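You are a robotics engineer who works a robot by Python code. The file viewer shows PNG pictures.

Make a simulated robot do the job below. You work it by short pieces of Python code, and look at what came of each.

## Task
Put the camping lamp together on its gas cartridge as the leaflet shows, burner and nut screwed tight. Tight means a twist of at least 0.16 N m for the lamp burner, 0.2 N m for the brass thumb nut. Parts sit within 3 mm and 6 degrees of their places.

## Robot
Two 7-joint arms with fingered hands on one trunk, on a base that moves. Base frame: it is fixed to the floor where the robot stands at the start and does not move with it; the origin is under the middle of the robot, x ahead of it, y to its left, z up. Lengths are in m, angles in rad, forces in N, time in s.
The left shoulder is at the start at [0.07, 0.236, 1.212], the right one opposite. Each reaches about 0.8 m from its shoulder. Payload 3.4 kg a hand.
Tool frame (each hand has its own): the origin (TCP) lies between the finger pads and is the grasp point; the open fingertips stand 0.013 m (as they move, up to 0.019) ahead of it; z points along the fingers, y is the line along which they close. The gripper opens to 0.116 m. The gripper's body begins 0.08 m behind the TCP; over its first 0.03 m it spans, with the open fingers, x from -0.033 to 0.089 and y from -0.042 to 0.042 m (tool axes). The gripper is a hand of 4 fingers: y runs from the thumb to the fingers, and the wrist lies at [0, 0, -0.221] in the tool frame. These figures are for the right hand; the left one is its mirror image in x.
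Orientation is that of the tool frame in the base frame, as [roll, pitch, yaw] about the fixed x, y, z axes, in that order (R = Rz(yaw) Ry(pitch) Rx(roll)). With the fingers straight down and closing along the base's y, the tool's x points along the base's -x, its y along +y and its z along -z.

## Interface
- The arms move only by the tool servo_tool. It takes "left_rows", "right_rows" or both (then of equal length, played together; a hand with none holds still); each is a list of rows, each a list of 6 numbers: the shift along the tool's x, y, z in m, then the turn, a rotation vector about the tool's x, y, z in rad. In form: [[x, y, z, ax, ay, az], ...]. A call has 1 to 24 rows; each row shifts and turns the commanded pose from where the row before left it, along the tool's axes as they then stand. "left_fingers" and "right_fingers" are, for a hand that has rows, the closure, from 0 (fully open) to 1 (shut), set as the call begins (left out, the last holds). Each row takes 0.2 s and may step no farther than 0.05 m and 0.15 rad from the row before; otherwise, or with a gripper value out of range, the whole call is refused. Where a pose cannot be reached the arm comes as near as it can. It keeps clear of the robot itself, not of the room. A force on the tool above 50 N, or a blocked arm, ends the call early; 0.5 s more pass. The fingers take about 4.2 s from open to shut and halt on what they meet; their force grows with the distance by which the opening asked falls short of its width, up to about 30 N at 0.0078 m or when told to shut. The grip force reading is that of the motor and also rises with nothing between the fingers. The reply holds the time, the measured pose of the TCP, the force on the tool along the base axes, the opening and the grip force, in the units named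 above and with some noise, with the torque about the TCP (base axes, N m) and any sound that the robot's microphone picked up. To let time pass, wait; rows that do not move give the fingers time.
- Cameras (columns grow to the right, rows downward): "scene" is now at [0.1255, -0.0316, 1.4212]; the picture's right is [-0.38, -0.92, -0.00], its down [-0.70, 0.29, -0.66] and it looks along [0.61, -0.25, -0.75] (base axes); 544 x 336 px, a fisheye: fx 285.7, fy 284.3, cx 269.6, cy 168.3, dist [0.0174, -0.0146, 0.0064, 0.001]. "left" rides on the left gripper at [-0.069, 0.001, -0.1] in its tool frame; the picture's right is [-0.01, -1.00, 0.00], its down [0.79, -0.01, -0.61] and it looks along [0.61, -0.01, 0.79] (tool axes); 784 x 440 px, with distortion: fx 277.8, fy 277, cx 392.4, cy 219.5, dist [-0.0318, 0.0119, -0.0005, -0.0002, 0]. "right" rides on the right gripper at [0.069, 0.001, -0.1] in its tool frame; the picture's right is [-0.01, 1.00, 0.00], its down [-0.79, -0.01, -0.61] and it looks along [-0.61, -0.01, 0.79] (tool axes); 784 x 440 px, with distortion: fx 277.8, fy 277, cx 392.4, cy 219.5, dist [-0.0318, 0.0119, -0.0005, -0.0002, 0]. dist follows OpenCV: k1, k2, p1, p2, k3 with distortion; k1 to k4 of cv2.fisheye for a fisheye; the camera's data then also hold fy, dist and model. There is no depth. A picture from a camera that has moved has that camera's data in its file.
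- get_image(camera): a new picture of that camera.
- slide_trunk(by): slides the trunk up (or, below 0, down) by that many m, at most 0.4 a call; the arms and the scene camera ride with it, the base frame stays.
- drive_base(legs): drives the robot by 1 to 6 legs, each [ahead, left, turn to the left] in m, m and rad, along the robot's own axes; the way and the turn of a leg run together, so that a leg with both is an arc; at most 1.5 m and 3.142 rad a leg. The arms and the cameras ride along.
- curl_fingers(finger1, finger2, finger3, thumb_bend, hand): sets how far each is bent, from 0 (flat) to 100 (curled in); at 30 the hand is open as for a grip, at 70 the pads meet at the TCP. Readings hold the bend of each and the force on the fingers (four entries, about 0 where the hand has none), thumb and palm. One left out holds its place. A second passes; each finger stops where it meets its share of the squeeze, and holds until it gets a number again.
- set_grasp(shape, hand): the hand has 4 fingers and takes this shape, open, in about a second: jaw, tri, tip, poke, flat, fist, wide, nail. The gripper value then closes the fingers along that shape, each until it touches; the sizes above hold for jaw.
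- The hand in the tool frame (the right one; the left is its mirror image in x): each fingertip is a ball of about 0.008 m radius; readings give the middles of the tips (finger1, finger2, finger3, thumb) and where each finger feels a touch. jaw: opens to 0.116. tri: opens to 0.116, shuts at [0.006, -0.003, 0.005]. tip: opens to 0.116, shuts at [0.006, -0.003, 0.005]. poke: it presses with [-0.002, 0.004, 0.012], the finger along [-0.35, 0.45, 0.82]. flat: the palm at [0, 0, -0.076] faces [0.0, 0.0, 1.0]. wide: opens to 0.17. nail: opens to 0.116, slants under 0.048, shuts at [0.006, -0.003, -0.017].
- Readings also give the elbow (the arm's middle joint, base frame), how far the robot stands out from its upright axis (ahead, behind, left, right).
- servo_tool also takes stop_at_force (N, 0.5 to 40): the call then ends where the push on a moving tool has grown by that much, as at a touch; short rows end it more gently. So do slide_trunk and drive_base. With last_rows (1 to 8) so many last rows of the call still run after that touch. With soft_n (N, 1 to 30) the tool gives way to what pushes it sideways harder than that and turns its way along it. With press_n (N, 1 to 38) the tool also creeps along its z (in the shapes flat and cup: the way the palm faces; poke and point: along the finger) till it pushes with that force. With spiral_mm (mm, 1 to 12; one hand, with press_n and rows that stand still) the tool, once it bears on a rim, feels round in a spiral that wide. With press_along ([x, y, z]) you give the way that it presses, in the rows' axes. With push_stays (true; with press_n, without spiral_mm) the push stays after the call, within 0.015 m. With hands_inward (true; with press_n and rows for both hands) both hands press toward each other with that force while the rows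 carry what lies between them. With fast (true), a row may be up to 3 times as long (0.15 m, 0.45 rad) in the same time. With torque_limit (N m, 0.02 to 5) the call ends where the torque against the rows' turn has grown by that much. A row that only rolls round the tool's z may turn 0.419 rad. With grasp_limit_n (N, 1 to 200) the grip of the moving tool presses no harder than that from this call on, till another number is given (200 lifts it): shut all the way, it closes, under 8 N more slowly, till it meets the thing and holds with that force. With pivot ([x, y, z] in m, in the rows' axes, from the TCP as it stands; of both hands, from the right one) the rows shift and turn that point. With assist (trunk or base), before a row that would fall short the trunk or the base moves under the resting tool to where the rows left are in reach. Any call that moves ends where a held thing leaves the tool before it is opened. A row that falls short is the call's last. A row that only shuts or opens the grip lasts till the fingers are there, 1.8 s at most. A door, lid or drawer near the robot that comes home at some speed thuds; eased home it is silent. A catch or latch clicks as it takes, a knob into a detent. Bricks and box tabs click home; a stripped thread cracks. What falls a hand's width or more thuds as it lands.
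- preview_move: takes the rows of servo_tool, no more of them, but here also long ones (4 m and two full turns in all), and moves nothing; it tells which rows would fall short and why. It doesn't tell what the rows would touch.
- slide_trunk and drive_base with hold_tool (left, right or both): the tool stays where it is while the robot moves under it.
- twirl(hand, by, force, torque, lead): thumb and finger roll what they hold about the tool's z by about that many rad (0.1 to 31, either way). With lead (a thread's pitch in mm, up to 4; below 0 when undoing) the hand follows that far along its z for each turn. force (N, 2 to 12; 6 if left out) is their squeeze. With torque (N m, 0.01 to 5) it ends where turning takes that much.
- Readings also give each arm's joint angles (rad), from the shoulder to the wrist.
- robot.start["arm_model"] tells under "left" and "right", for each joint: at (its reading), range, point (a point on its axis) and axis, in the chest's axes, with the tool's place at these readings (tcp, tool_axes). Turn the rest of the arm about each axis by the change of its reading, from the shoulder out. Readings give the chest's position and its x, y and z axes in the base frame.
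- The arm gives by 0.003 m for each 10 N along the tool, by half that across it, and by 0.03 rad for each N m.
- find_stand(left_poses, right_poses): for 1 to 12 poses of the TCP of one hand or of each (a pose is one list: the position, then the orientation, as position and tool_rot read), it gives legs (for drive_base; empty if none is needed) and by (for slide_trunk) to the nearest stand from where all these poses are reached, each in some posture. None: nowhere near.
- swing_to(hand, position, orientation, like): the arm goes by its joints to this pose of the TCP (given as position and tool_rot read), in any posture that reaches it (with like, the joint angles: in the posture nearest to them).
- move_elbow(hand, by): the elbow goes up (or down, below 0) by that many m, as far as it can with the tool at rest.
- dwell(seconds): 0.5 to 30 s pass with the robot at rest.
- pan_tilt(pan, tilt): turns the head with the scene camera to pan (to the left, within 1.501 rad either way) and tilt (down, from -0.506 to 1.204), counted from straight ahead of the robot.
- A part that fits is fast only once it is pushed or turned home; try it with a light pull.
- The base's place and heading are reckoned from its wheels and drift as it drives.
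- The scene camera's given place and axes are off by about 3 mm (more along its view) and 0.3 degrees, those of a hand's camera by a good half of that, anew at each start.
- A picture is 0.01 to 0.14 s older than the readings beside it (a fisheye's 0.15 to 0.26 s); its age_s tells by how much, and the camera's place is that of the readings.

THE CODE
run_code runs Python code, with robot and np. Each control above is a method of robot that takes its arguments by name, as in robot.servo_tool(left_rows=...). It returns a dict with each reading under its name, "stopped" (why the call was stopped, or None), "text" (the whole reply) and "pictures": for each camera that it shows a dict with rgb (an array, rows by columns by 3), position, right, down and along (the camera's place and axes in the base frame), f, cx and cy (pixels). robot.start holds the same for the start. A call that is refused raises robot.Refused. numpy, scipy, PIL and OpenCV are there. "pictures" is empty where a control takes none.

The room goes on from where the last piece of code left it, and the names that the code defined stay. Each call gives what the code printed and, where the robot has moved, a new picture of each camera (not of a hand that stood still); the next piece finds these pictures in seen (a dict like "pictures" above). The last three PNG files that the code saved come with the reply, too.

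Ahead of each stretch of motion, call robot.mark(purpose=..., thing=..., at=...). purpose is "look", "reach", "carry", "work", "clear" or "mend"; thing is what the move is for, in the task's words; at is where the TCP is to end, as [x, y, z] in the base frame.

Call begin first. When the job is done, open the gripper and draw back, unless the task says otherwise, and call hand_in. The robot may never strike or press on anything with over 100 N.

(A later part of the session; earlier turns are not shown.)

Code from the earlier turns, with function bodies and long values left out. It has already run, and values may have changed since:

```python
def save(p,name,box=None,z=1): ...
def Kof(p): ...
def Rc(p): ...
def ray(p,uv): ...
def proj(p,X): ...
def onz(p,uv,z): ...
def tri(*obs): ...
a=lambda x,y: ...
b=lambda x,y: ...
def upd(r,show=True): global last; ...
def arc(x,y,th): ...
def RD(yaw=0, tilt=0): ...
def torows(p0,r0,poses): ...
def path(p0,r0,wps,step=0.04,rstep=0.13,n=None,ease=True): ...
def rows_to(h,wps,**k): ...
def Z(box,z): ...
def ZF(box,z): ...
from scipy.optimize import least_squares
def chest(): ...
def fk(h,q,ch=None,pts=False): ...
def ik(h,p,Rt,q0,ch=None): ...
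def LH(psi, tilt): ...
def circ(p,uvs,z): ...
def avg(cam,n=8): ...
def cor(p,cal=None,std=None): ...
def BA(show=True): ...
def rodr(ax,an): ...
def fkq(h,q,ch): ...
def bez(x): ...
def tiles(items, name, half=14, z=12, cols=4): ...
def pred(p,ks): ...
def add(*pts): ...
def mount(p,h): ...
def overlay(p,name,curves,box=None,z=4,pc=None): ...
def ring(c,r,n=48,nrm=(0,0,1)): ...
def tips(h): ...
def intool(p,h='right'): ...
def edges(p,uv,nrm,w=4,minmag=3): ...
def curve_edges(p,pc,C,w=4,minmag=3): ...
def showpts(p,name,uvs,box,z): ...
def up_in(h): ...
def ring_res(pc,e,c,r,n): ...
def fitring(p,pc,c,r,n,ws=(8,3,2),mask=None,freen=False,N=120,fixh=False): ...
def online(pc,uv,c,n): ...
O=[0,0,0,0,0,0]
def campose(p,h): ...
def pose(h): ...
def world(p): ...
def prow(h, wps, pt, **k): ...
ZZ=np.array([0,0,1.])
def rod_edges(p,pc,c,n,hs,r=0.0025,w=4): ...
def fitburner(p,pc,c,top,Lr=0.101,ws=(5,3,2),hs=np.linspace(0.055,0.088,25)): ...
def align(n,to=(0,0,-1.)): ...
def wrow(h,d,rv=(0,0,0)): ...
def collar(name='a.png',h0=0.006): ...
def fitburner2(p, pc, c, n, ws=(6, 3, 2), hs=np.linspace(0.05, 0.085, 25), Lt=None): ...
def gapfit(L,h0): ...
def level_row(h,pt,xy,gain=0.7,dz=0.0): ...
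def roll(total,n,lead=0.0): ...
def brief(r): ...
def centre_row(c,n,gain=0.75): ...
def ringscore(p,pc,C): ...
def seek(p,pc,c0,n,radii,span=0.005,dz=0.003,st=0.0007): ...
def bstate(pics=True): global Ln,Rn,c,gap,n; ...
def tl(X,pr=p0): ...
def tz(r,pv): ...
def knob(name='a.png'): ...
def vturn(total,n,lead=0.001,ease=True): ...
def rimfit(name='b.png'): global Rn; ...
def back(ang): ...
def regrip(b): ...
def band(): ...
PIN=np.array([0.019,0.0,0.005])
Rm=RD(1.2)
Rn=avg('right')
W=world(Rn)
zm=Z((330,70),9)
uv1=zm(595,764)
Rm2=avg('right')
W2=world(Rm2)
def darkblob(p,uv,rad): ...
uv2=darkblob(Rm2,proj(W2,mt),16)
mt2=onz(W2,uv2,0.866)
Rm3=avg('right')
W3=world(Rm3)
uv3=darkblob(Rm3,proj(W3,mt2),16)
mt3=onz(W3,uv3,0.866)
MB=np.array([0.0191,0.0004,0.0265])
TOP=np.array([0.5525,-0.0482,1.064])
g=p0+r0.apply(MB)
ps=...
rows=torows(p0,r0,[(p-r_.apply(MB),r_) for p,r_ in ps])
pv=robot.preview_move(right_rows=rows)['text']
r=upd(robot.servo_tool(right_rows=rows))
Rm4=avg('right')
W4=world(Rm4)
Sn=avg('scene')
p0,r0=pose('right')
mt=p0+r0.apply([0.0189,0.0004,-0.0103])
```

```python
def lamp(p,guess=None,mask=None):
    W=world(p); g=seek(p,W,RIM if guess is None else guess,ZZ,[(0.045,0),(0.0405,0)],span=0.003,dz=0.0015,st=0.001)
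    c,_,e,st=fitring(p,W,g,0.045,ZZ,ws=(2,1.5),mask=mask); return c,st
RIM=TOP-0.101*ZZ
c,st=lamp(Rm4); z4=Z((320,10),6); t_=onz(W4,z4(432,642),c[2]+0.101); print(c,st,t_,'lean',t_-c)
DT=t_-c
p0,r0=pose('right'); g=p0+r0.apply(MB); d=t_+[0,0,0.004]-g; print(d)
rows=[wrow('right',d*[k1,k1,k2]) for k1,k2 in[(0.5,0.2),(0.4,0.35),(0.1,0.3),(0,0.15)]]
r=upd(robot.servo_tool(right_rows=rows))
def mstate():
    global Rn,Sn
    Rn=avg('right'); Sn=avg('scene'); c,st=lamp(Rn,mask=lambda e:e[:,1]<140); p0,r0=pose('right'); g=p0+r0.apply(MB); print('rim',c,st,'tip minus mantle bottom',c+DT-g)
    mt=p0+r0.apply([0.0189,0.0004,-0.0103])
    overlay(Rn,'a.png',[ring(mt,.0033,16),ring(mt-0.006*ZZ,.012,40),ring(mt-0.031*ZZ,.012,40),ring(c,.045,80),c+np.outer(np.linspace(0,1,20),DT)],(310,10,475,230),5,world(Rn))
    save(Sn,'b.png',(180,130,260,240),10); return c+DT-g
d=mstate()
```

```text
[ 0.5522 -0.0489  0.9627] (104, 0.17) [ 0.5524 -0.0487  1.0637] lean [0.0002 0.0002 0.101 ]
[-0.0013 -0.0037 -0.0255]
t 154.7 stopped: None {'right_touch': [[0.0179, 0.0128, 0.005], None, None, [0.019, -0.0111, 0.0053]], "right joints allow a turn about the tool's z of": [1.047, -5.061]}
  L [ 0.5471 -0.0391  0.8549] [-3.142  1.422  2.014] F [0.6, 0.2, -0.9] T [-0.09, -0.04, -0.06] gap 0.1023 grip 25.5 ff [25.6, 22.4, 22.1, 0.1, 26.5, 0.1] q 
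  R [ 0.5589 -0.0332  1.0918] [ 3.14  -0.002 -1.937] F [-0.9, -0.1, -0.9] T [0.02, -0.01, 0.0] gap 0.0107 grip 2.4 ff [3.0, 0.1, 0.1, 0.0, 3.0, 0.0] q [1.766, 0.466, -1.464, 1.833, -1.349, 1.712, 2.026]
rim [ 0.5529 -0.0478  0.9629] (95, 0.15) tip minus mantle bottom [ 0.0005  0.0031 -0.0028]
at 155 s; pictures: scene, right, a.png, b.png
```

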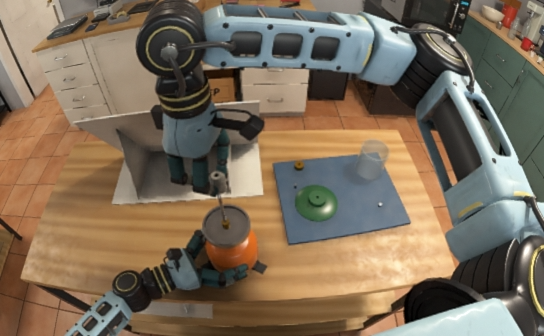

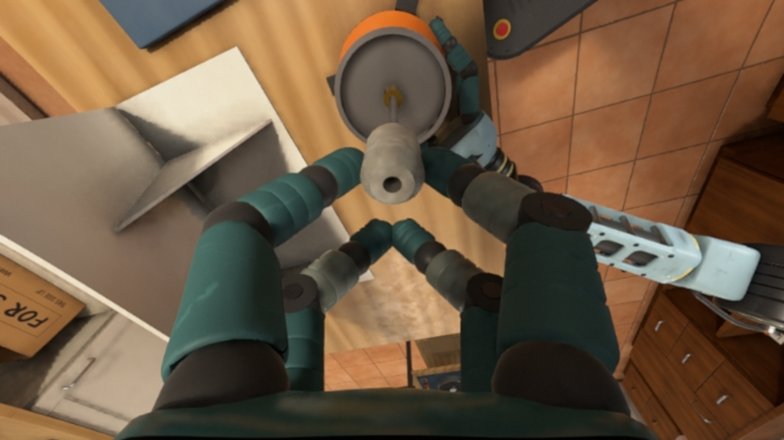

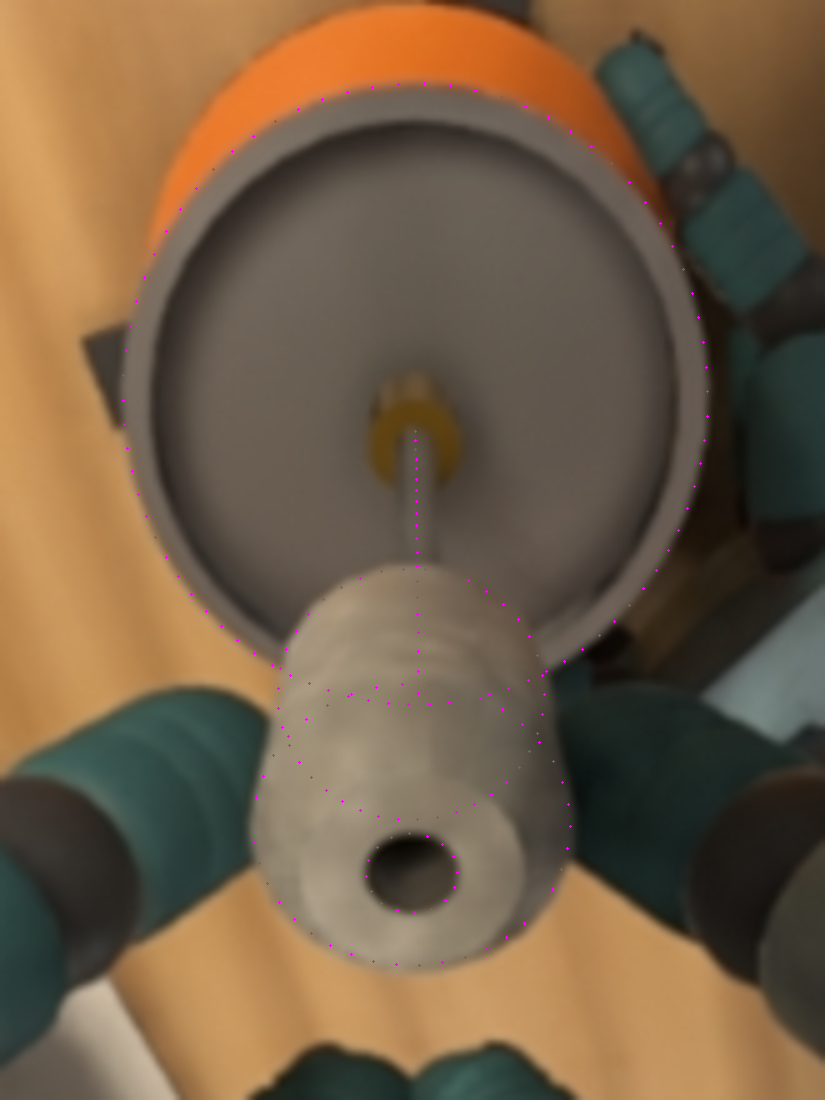

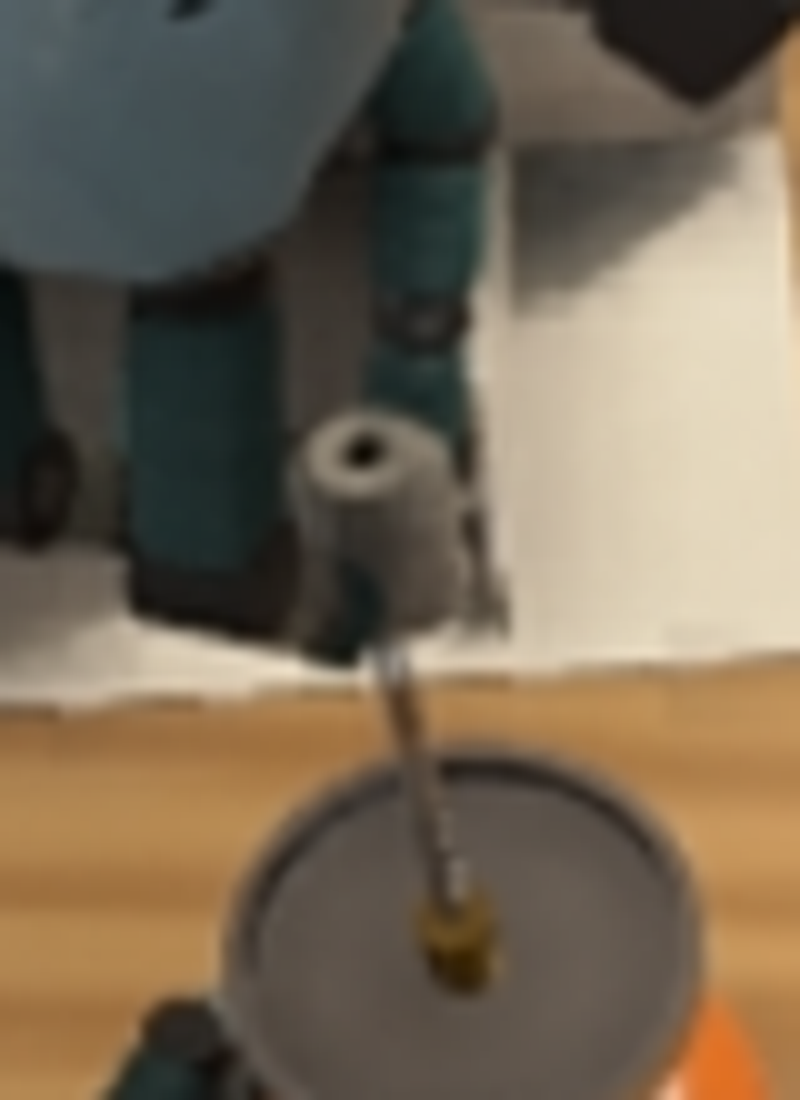

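```python
r=upd(robot.servo_tool(right_rows=[wrow('right',[0.0002,0.0013,-0.0002])]*2))
d=mstate()
```

```text
t 155.6 stopped: None {'right_touch': [[0.0173, 0.0122, 0.0052], None, None, [0.0185, -0.0113, 0.0052]], "right joints allow a turn about the tool's z of": [1.047, -5.061]}
  L [ 0.5471 -0.0391  0.8549] [-3.142  1.422  2.014] F [0.1, -0.1, -0.5] T [-0.1, 0.0, -0.06] gap 0.1023 grip 24.6 ff [25.6, 22.3, 22.2, 0.1, 26.5, 0.1] q 
  R [ 0.5597 -0.03    1.0934] [ 3.14  -0.004 -1.937] F [0.0, -0.4, -0.7] T [0.01, 0.02, -0.02] gap 0.0107 grip 3.0 ff [3.0, 0.1, 0.1, 0.0, 3.1, 0.1] q [1.768, 0.459, -1.463, 1.826, -1.346, 1.714, 2.028]
rim [ 0.5518 -0.0478  0.9627] (98, 0.16) tip minus mantle bottom [ 0.001   0.001  -0.0042]
at 156 s; pictures: scene, a.png, b.png
```

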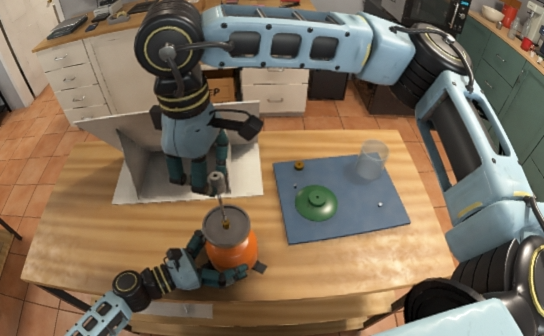

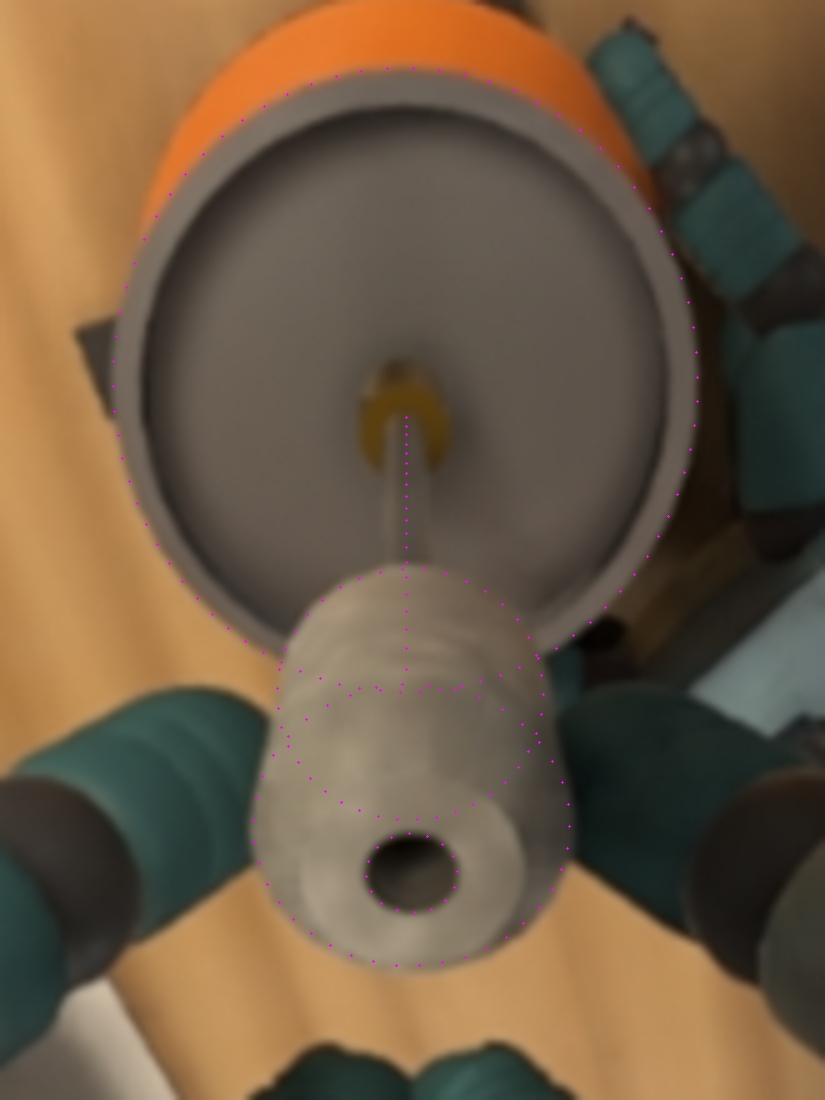

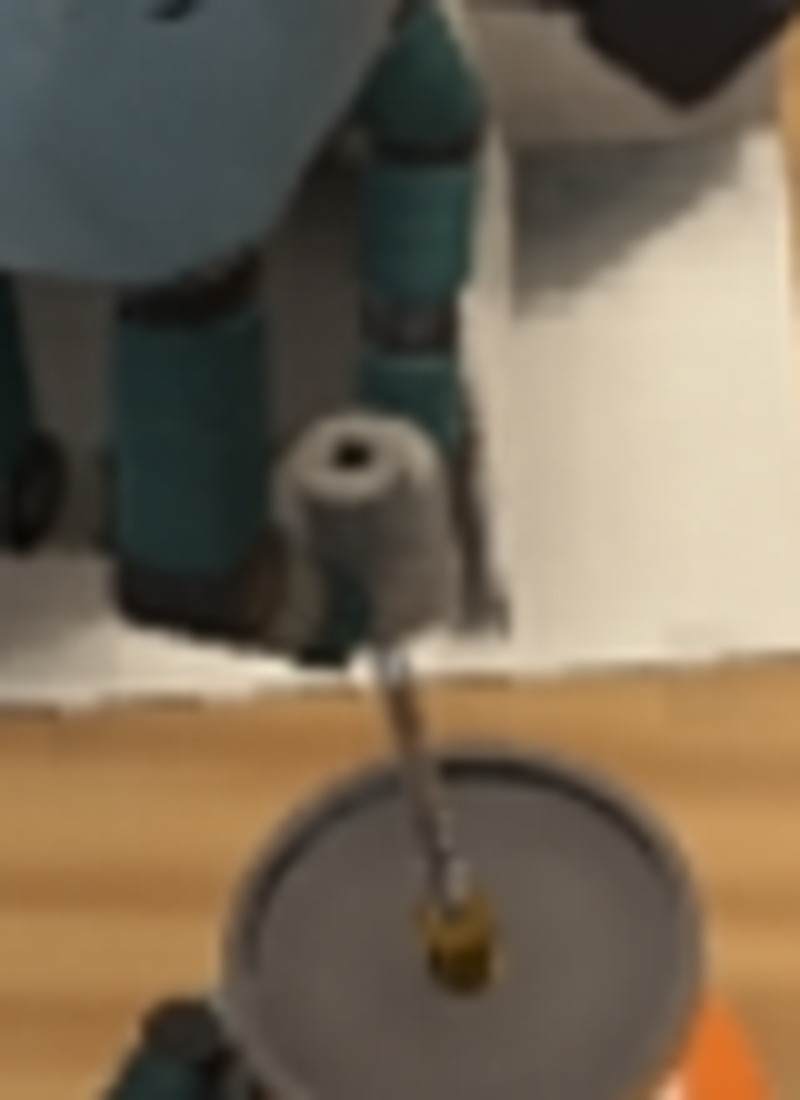

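```python
r=upd(robot.servo_tool(right_rows=[wrow('right',[0.0007,0.0006,-0.001])]+[wrow('right',[0,0,-0.0015])]*7,stop_at_force=2))
d=mstate()
```

```text
t 157.7 stopped: None {'right_touch': [[0.0185, 0.0122, 0.0052], None, None, [0.0189, -0.0111, 0.0047]], "right joints allow a turn about the tool's z of": [1.047, -5.061]}
  L [ 0.5471 -0.0391  0.8549] [-3.142  1.422  2.014] F [0.6, 0.2, -1.6] T [-0.1, -0.06, -0.01] gap 0.1023 grip 25.3 ff [25.7, 22.3, 22.0, 0.0, 26.5, 0.1] q 
  R [ 0.5598 -0.0287  1.0812] [ 3.14  -0.002 -1.937] F [0.7, -0.5, 0.2] T [-0.01, -0.04, 0.03] gap 0.0107 grip 3.0 ff [3.1, 0.0, 0.0, 0.1, 3.0, 0.0] q [1.747, 0.459, -1.48, 1.833, -1.37, 1.691, 2.028]
rim [ 0.5521 -0.0485  0.9634] (90, 0.13) tip minus mantle bottom [ 0.0004 -0.0006  0.0085]
at 158 s; pictures: scene, right, a.png, b.png
```

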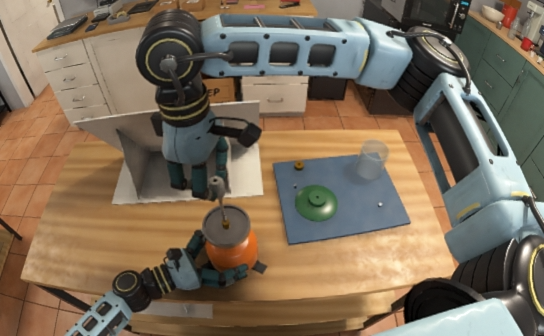

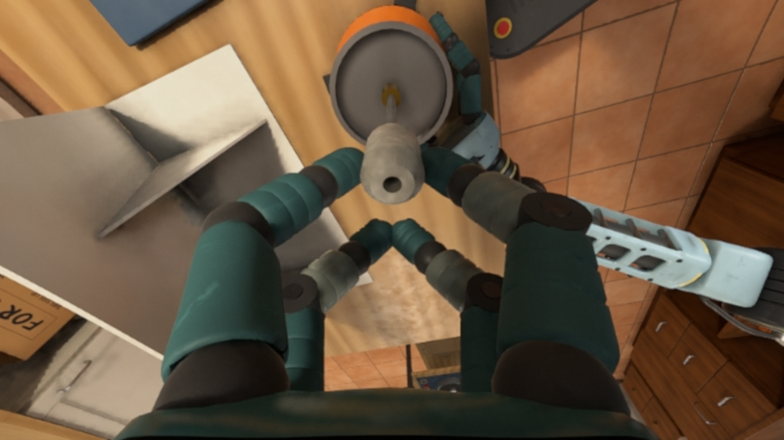

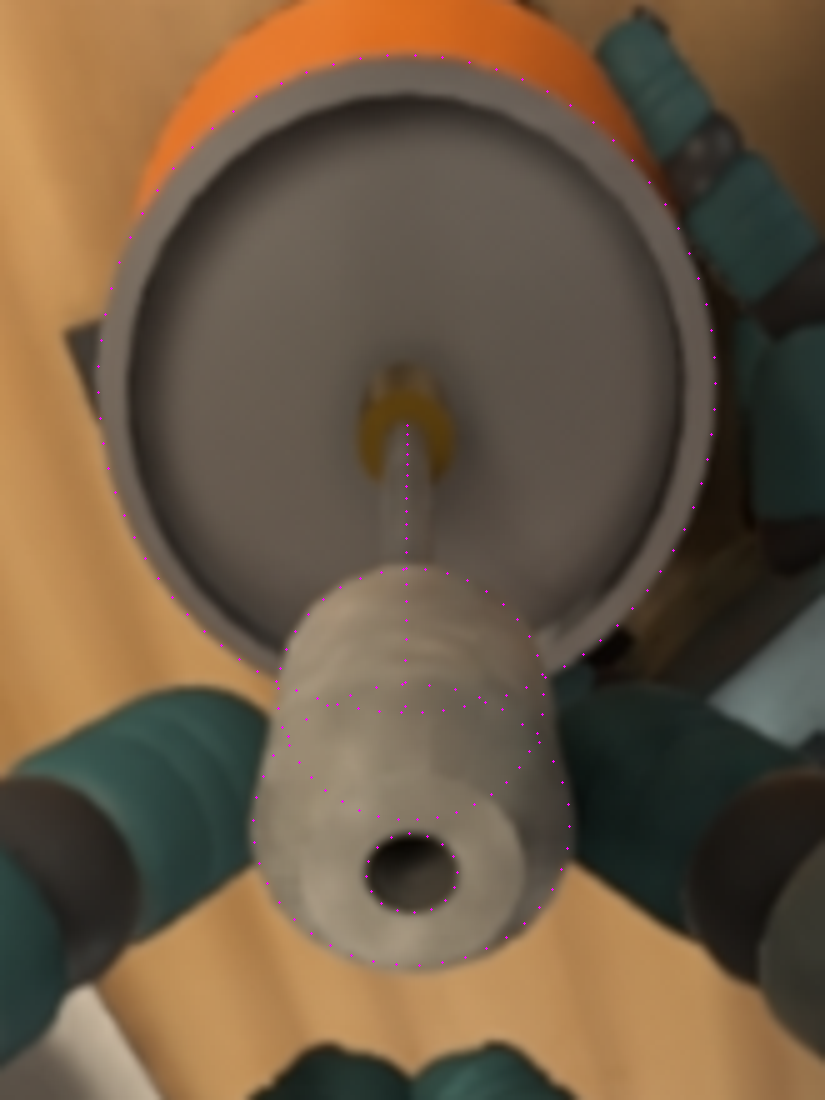

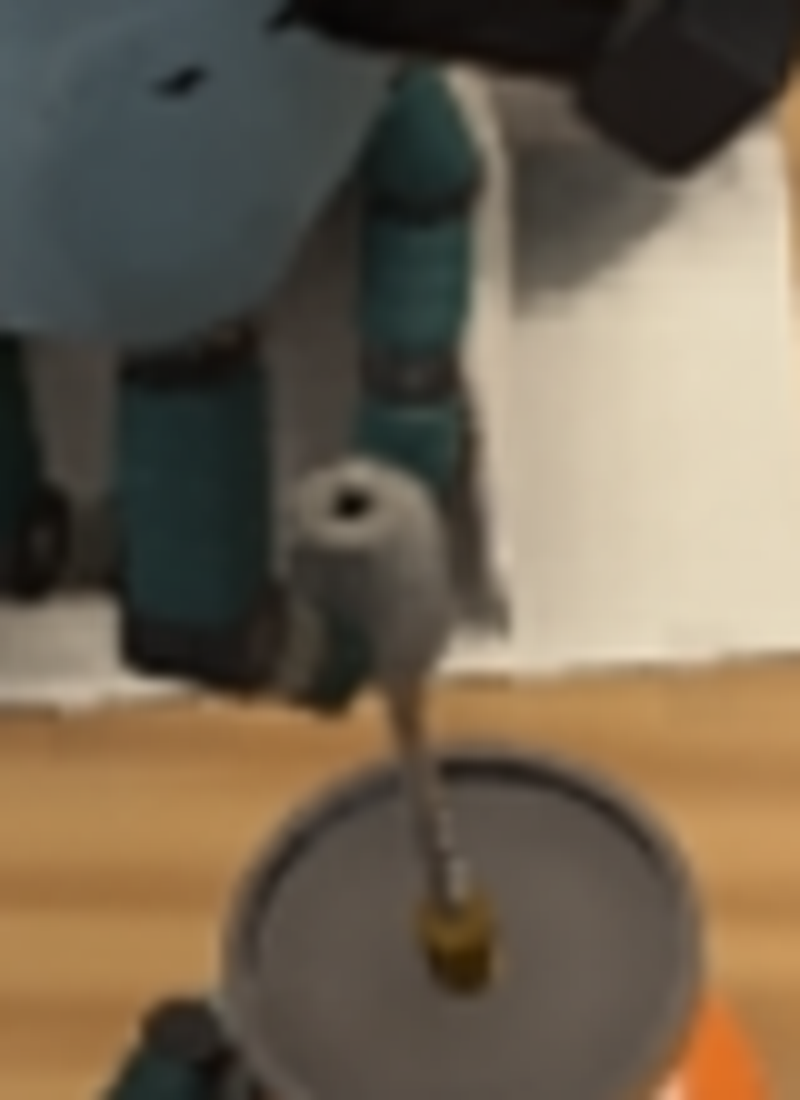

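```python
r=upd(robot.servo_tool(right_rows=[wrow('right',[0,0,-0.0048])]*16+[wrow('right',[0,0,-0.0013])]*8,stop_at_force=2))
Rn=avg('right'); Sn=avg('scene'); c,st=lamp(Rn); p0,r0=pose('right'); g=p0+r0.apply(MB); print('rim',c,st,'mantle bottom over rim',g-c)
mt=p0+r0.apply([0.0189,0.0004,-0.0103])
overlay(Rn,'a.png',[ring(mt,.0033,16),ring(mt-0.006*ZZ,.012,40),ring(mt-0.031*ZZ,.012,40),ring(c,.045,80)],(290,10,495,350),4,world(Rn))
save(Sn,'b.png',(180,150,270,260),10)
```

```text
t 163.3 stopped: stopped in row 24 (right hand): the force on the tool changed by as much as was asked; the commanded pose now lies on the row's line, as far along as the tool got {'right_touch': [[0.0183, 0.0124, 0.0046], None, None, [0.0181, -0.0106, 0.0049]], "right joints allow a turn about the tool's z of": [0.873, -4.887]}
  L [ 0.547  -0.0391  0.8549] [-3.142  1.422  2.014] F [-0.4, 0.7, -0.3] T [-0.09, -0.06, -0.06] gap 0.1023 grip 24.8 ff [25.6, 22.1, 22.2, 0.1, 26.5, 0.0] q 
  R [ 0.5586 -0.0296  0.9959] [ 3.14  -0.004 -1.937] F [0.6, 0.7, 1.4] T [0.01, 0.04, -0.02] gap 0.0106 grip 3.5 ff [2.7, 0.0, 0.0, 0.1, 3.1, 0.0] q [1.613, 0.475, -1.595, 1.881, -1.534, 1.553, 2.04]
rim [ 0.5525 -0.0496  0.9619] (98, 0.17) mantle bottom over rim [-0.0002  0.0002  0.0079]
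at 163 s; pictures: scene, right, a.png, b.png
```

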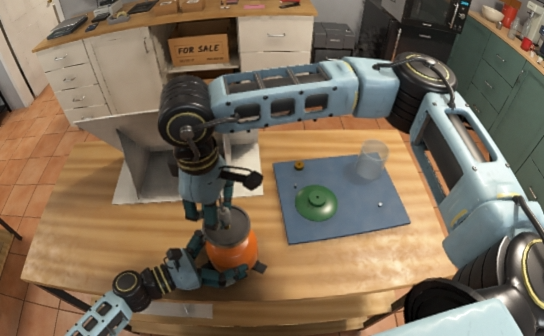

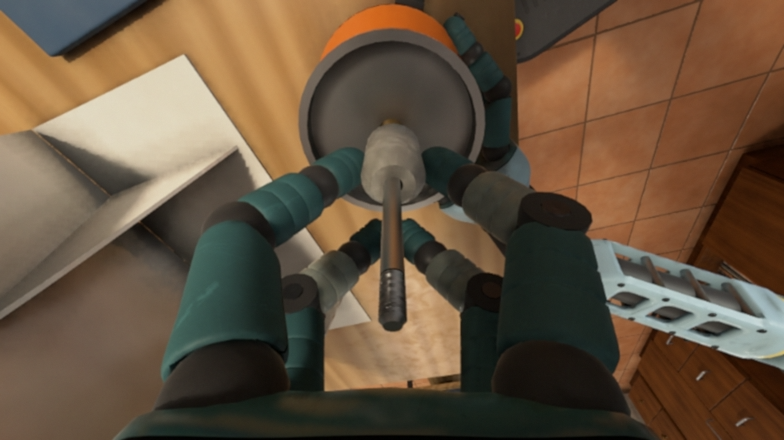

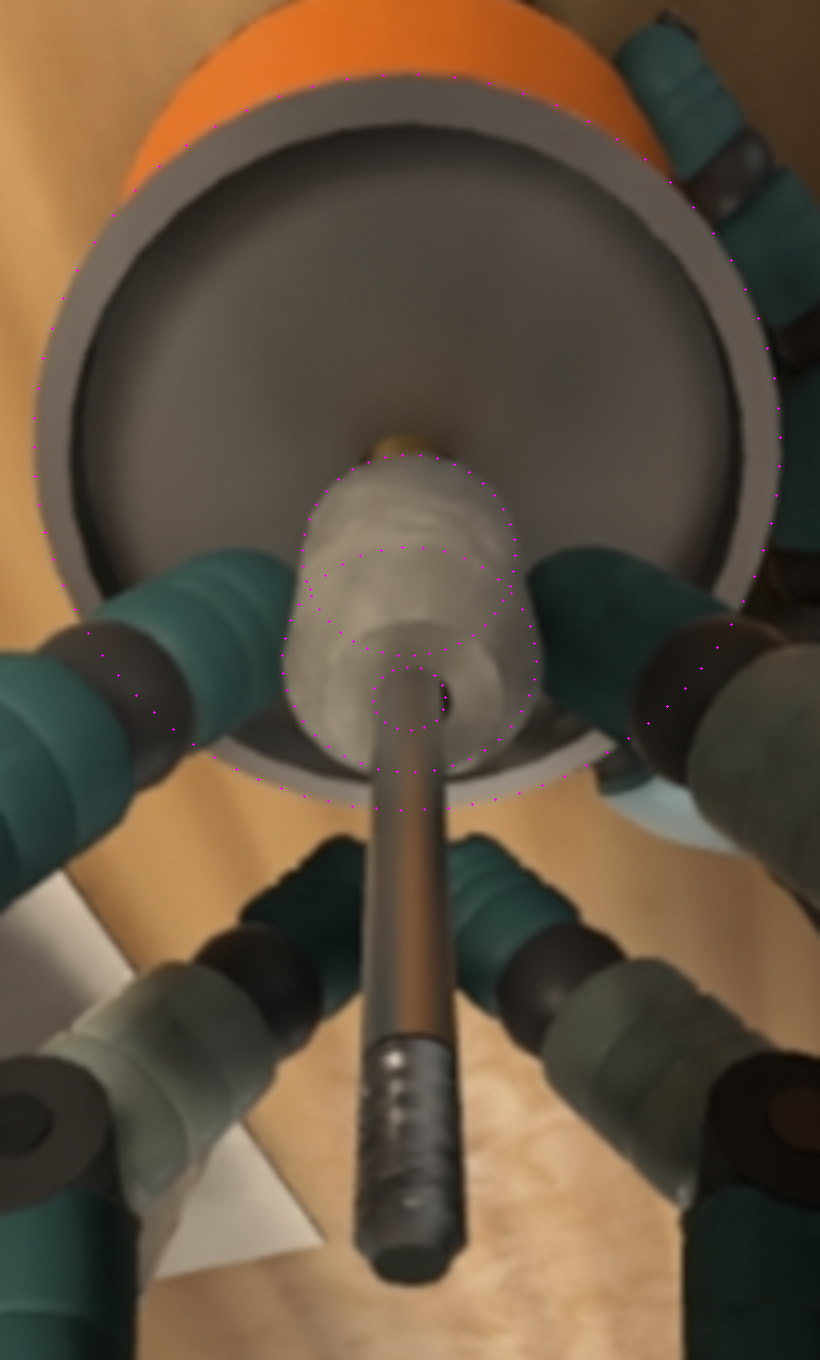

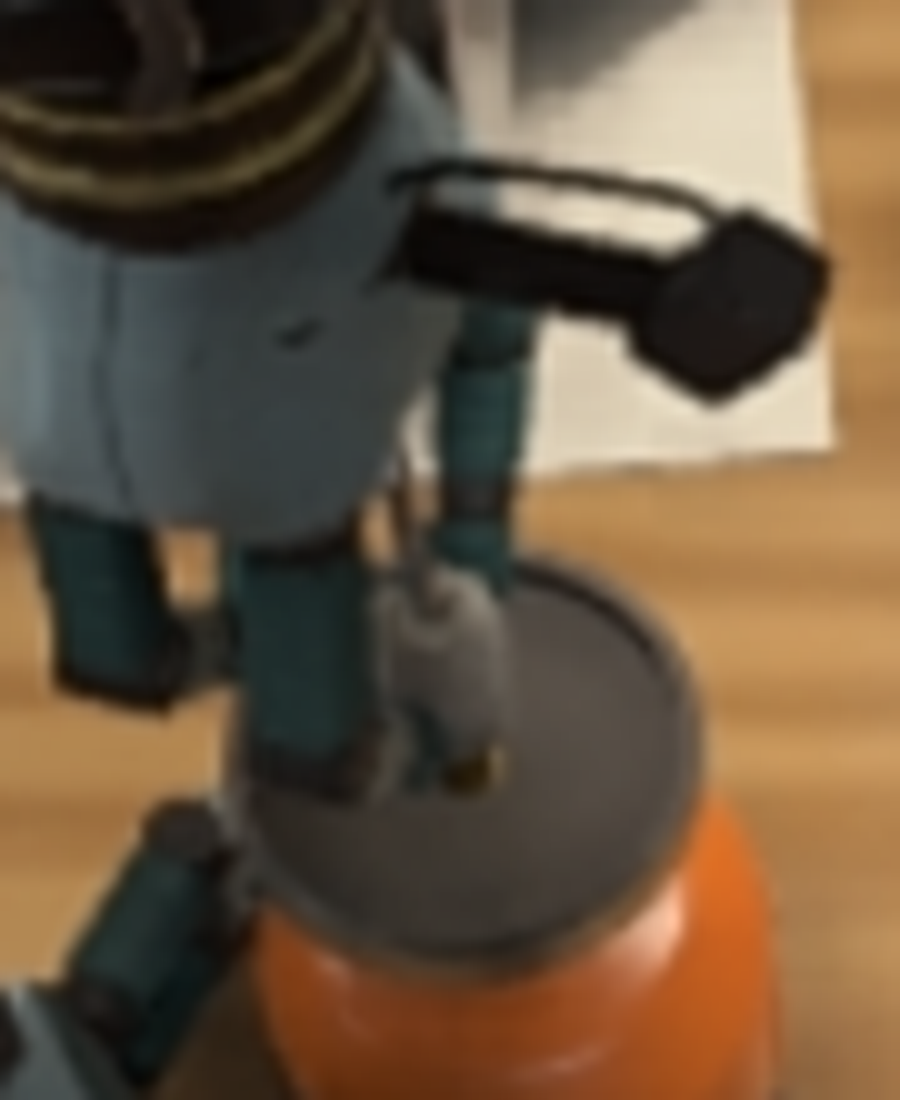

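```python
ci,_,e,st=fitring(Rn,world(Rn),c,0.0405,ZZ,ws=(2,1.5),fixh=True); print('inner',circ(world(Rn),e,c[2]))
GL=np.array([0.752,-0.4358]); G0=np.array([0,0,0.005])
p0,r0=pose('right'); g=p0+r0.apply(G0)
robot.mark(purpose='clear',thing='mantle',at=list(map(float,p0+[0,-0.01,0.08])))
ps=[(g,r0)]*3+path(g,r0,[(g+[0,0,0.025],r0),(g+[-0.004,-0.012,0.08],r0)],step=0.022)
r=upd(robot.servo_tool(right_rows=torows(p0,r0,[(p-r_.apply(G0),r_) for p,r_ in ps]),right_fingers=0.2)); assert r['stopped'] is None
Rn=avg('right'); save(Rn,'b.png',(320,10,465,220),4)
rows=prow('right',[([0.58,-0.11,1.085],Rm),([0.73,-0.41,0.985],Rm),([GL[0],GL[1],0.932],Rm)],G0,step=0.035)
pv=robot.preview_move(right_rows=rows)['text'];print(len(rows),pv); assert 'every row' in pv
robot.mark(purpose='reach',thing='glass',at=[GL[0],GL[1],0.888])
r=upd(robot.servo_tool(right_rows=rows))
Rg1=avg('right'); W=world(Rg1)
overlay(Rg1,'a.png',[ring(np.r_[GL,0.907],.0395,80),ring(np.r_[GL,0.829],.0395,80)],(280,40,505,270),5,W)
```

```text
inner (array([ 0.5525, -0.0498,  0.9619]), np.float64(0.0407), 8e-05)
t 166.5 stopped: None {"right joints allow a turn about the tool's z of": [1.571, -5.061]}
  L [ 0.547  -0.0391  0.855 ] [-3.127  1.422  2.028] F [-0.3, 0.1, 1.1] T [-0.1, -0.01, 0.02] gap 0.1023 grip 24.8 ff [25.2, 22.5, 21.9, 0.0, 26.9, 0.1] q 
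  R [ 0.5537 -0.0437  1.0746] [ 3.14   0.    -1.937] F [-0.6, -0.3, 0.0] T [0.0, 0.01, -0.01] gap 0.0914 grip 0.1 ff [0.0, 0.0, 0.0, 0.0, 0.1, 0.0] q [1.73, 0.511, -1.473, 1.904, -1.379, 1.689, 2.046]
16 every row is in reach
right fingertips at the last pose, as now bent (base frame): [[0.697, -0.434, 0.934], [0.711, -0.399, 0.934], [0.812, -0.439, 0.935], [0.797, -0.474, 0.936]]
t 170.3 stopped: None {"right joints allow a turn about the tool's z of": [2.094, -3.665]}
  L [ 0.547  -0.0392  0.855 ] [-3.127  1.422  2.028] F [-0.6, 3.0, -1.3] T [-0.17, -0.01, -0.02] gap 0.1023 grip 25.1 ff [25.4, 22.8, 21.8, 0.2, 26.7, 0.0] q 
  R [ 0.7524 -0.4358  0.9404] [-3.14  -0.004 -1.944] F [-0.7, -0.6, 0.1] T [-0.03, 0.01, -0.01] gap 0.0913 grip 0.0 ff [0.1, 0.0, 0.0, 0.0, 0.0, 0.0] q [1.459, 1.265, -1.58, 1.384, -1.587, 1.45, 0.761]
at 170 s; pictures: scene, right, b.png, a.png
```

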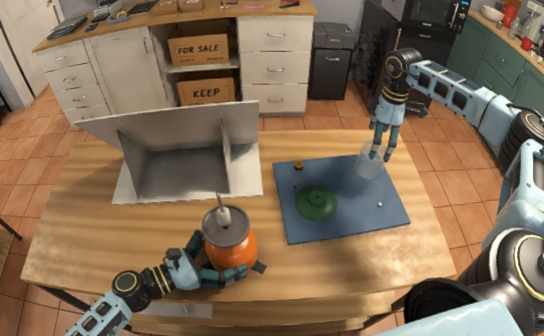

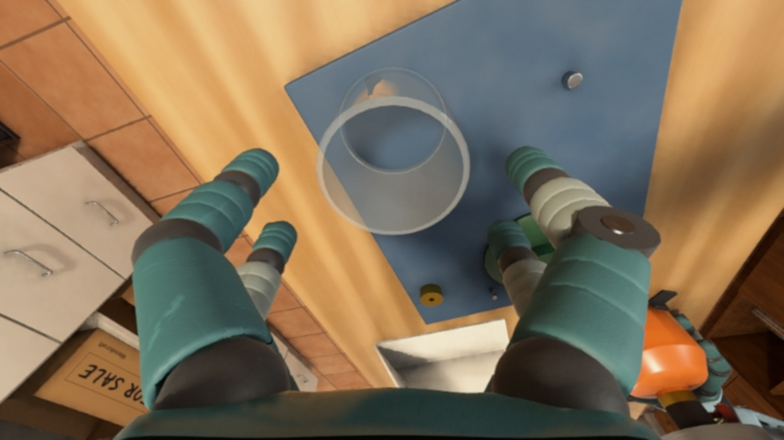

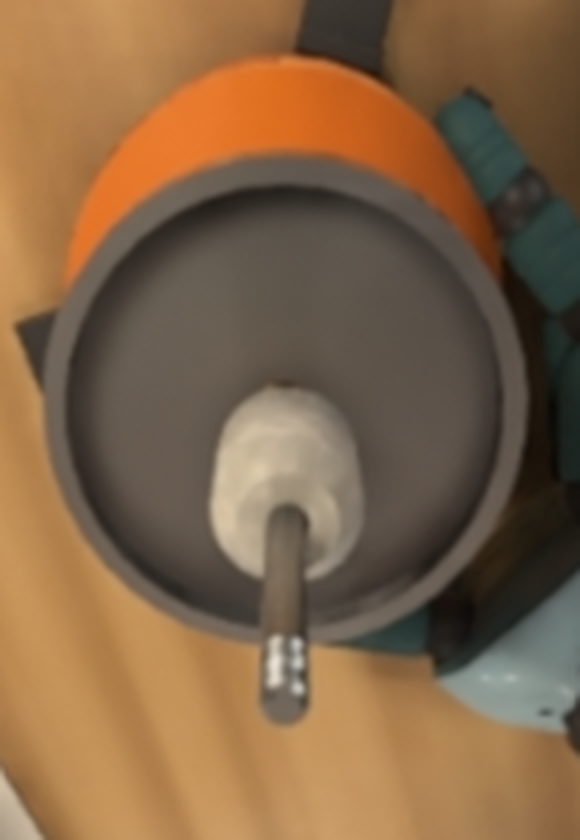

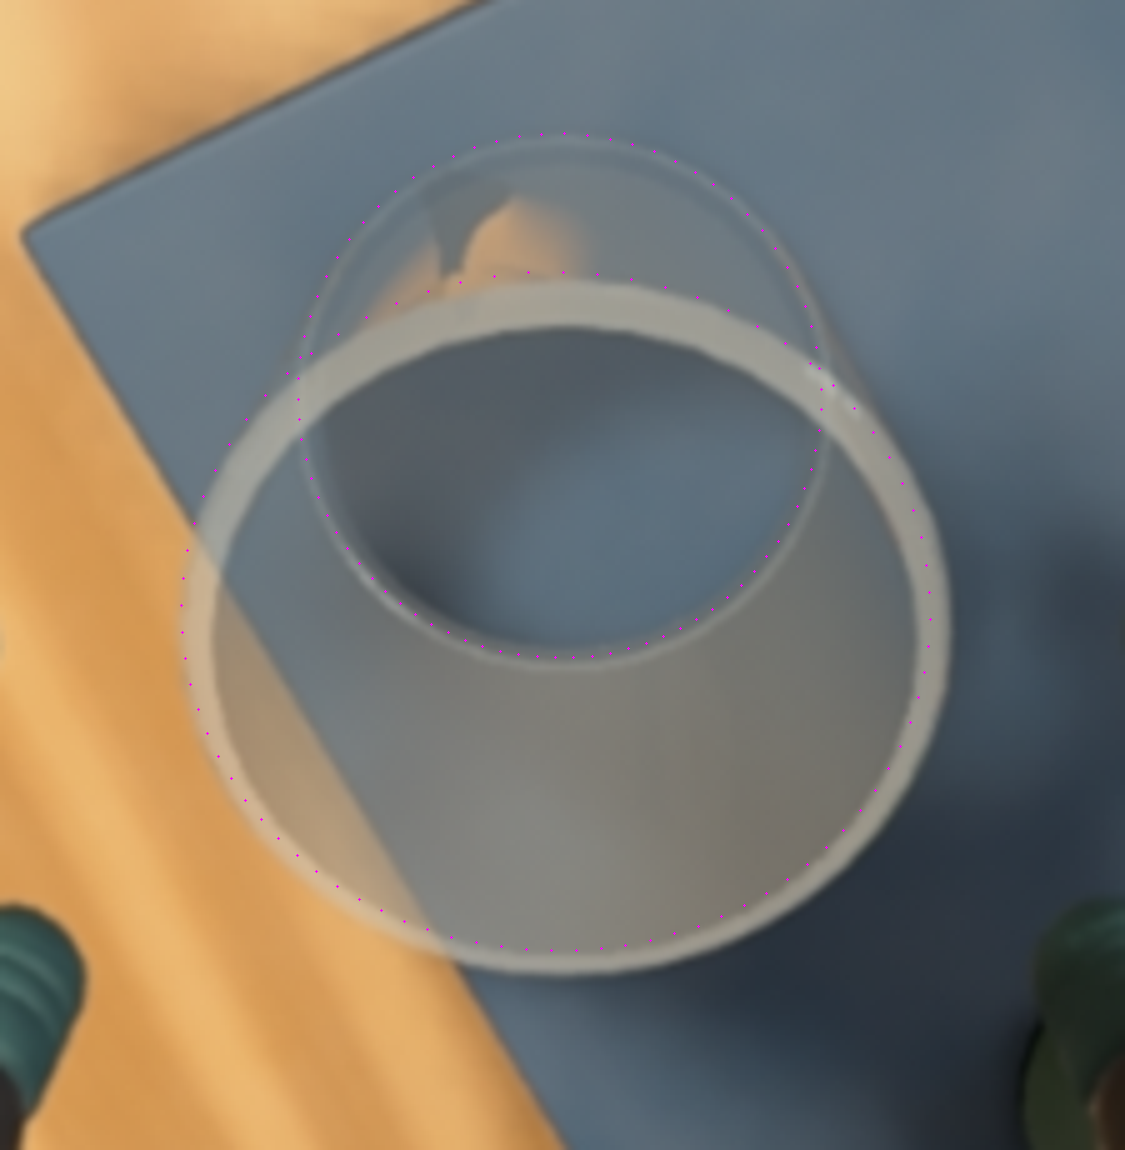

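```python
zg=Z((280,40),5)
e=np.array([zg(*x) for x in[(565,279),(800,353),(950,630),(850,860),(570,977),(330,900),(183,640),(260,410)]])
oo=least_squares(lambda x:ring_res(W,e,x,0.04,ZZ),np.r_[GL,0.908],x_scale=.001)
gt,_,_,st=fitring(Rg1,W,oo.x,0.04,ZZ,ws=(2,1.5)); print('top',gt,st)
e=np.array([zg(*x) for x in[(565,132),(750,212),(830,400),(760,590),(570,672),(380,595),(298,420),(370,213)]])
oo=least_squares(lambda x:ring_res(W,e,x,0.04,ZZ),np.r_[GL,0.83],x_scale=.001); print('bottom',oo.x)
p0,r0=pose('right'); g=p0+r0.apply(G0); print(g)
d=np.r_[gt[:2]-(0.4*g[:2]+0.6*GL),0.882-g[2]]
r=upd(robot.servo_tool(right_rows=[wrow('right',d*[k1,k1,k2]) for k1,k2 in[(0.5,0.15),(0.4,0.27),(0.1,0.27),(0,0.21),(0,0.1)]]))
Rg2=avg('right'); W=world(Rg2); gt,_,_,st=fitring(Rg2,W,seek(Rg2,W,gt,ZZ,[(0.04,0),(0.0365,0)],span=0.002,st=0.001,dz=0.0015),0.04,ZZ,ws=(2.5,1.5)); p0,r0=pose('right'); print('top',gt,st,r0.inv().apply(gt-p0),r0.inv().apply(gt-0.026*ZZ-p0))
overlay(Rg2,'a.png',[ring(gt,.04,80),ring(gt-0.08*ZZ,.04,80)],(260,20,525,310),4,W)
```

```text
top [ 0.7513 -0.435   0.9102] (114, 0.16)
bottom [ 0.7514 -0.4355  0.8326]
[ 0.7515 -0.4356  0.9368]
t 172.5 stopped: None {"right joints allow a turn about the tool's z of": [2.094, -3.665]}
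  L [ 0.547  -0.0392  0.855 ] [-3.127  1.422  2.028] F [-0.1, 2.9, 0.3] T [-0.14, 0.01, -0.02] gap 0.1023 grip 24.9 ff [25.4, 22.6, 21.7, 0.0, 26.7, 0.0] q 
  R [ 0.7518 -0.4352  0.8845] [-3.137 -0.002 -1.945] F [-0.7, 0.5, 0.5] T [-0.01, 0.01, 0.01] gap 0.0913 grip 0.2 ff [0.0, 0.0, 0.1, 0.1, 0.0, 0.0] q [1.349, 1.222, -1.607, 1.325, -1.59, 1.312, 0.749]
top [ 0.75   -0.4359  0.9112] (115, 0.2) [-0.     0.001 -0.025] [-0.0001  0.001   0.001 ]
at 172 s; pictures: scene, right, a.png
```

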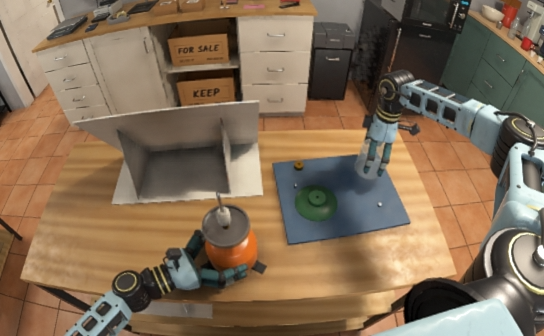

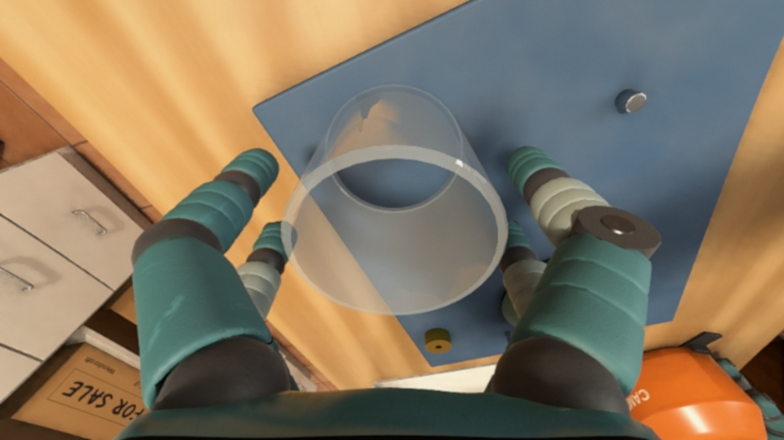

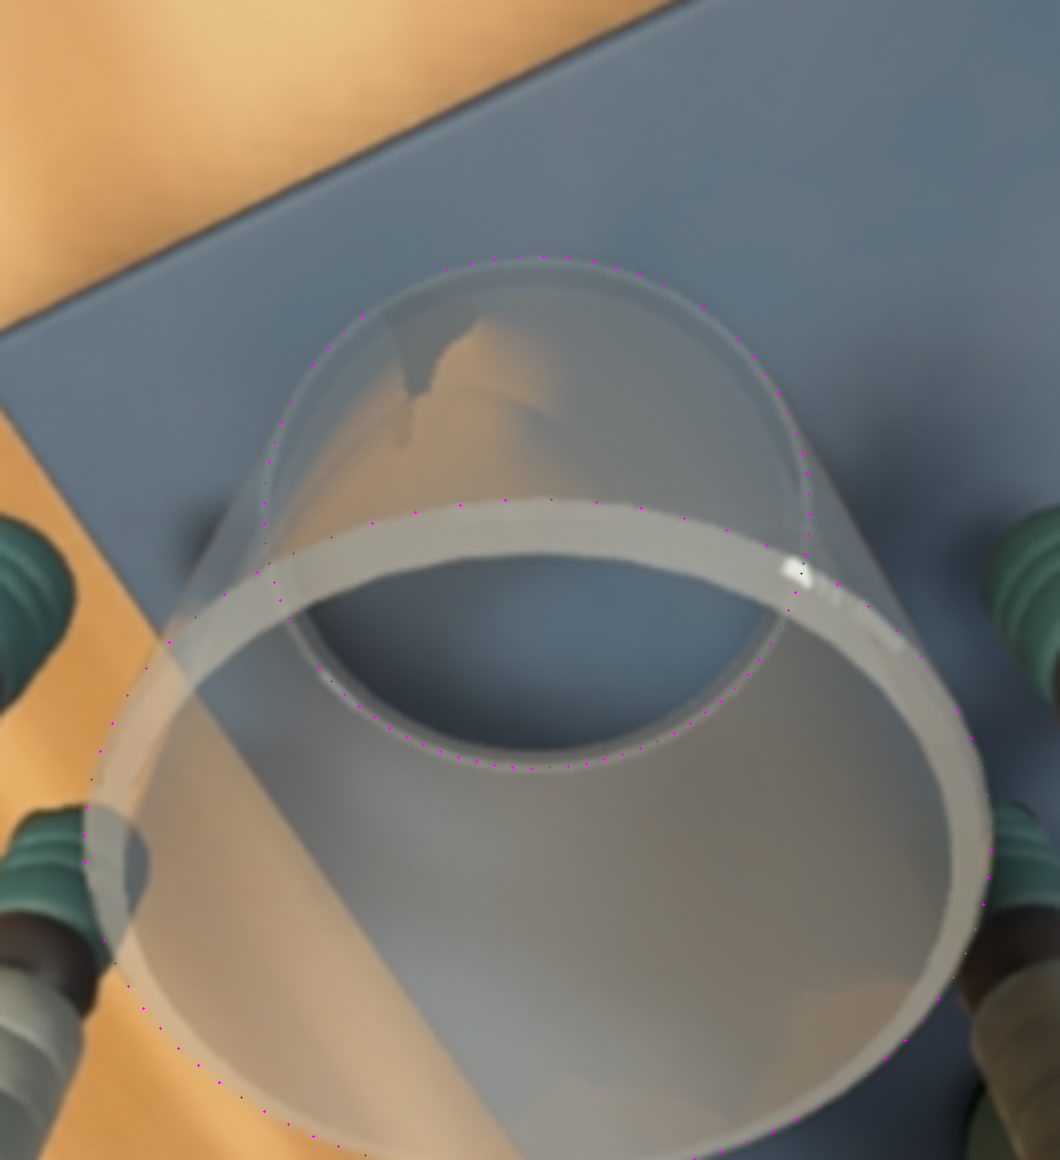

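```python
r=upd(robot.servo_tool(right_rows=[[0,0.0006,0,0,0,0]]+[O]*7,right_fingers=1.0,grasp_limit_n=6)); print(r['right_fingertips'])
def glassfit(p,top,n,H=0.08,ws=(3,2,1.5)):
    pc=intool(p); top=np.array(top,float); n=np.array(n,float)
    for w in ws:
        e1,ok=curve_edges(p,pc,ring(top,0.04,150,n),w); e1=e1[ok]
        E=rod_edges(p,pc,top,n,np.linspace(-0.07,-0.02,2),0.04,w)
        e2,ok=curve_edges(p,pc,ring(top-H*n,0.04,120,n),w,1.5); e2=e2[ok]
        u=np.cross(n,[.3,.9,.1]);u/=np.linalg.norm(u);v=np.cross(n,u)
        def un(x): nn=n+x[3]*u+x[4]*v; return top+x[:3],nn/np.linalg.norm(nn)
        def f(x):
            cc,nn=un(x); return np.r_[ring_res(pc,e1,cc,0.04,nn),ring_res(pc,e2,cc-H*nn,0.04,nn)]
        oo=least_squares(f,np.zeros(5),loss='cauchy',f_scale=w/6,x_scale=[.001,.001,.001,.02,.02]); top,n=un(oo.x)
    return top,n
Rg3=avg('right'); GT,GN=glassfit(Rg3,[0,0.0004,-0.025],up_in('right')); print(GT,GN,up_in('right'))
overlay(Rg3,'a.png',[ring(GT,.04,80,GN),ring(GT-0.08*GN,.04,80,GN)],(260,20,525,320),4,intool(Rg3))
```

```text
t 175.4 stopped: None {'left_mean force': [-0.26, 2.03, -0.17], 'right_mean force': [-0.34, -0.02, 0.04], 'right_touch': [[0.017, 0.0369, 0.0044], [-0.016, 0.0367, 0.0052], [-0.0167, -0.0346, 0.0047], [0.0161, -0.0345, 0.0049]], "right joints allow a turn about the tool's z of": [2.094, -3.665]}
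  L [ 0.547  -0.0392  0.855 ] [-3.127  1.422  2.028] F [-1.1, 2.9, -0.4] T [-0.14, 0.04, 0.01] gap 0.1023 grip 24.9 ff [25.4, 22.7, 21.7, 0.0, 26.7, 0.0] q 
  R [ 0.7529 -0.434   0.8855] [-3.138 -0.002 -1.945] F [-0.4, 0.2, 0.3] T [0.01, 0.02, -0.03] gap 0.0664 grip 5.7 ff [5.7, 5.0, 5.8, 0.1, 4.9, 0.1] q [1.349, 1.22, -1.607, 1.325, -1.59, 1.312, 0.75]
[[0.0189, 0.0425, 0.0046], [-0.0192, 0.0423, 0.0046], [-0.0186, -0.0403, 0.0049], [0.0185, -0.0397, 0.005]]
[ 0.0008  0.0012 -0.0249] [ 0.0024 -0.0038 -1.    ] [ 0.0028 -0.0025 -1.    ]
at 175 s; pictures: scene, right, a.png
```

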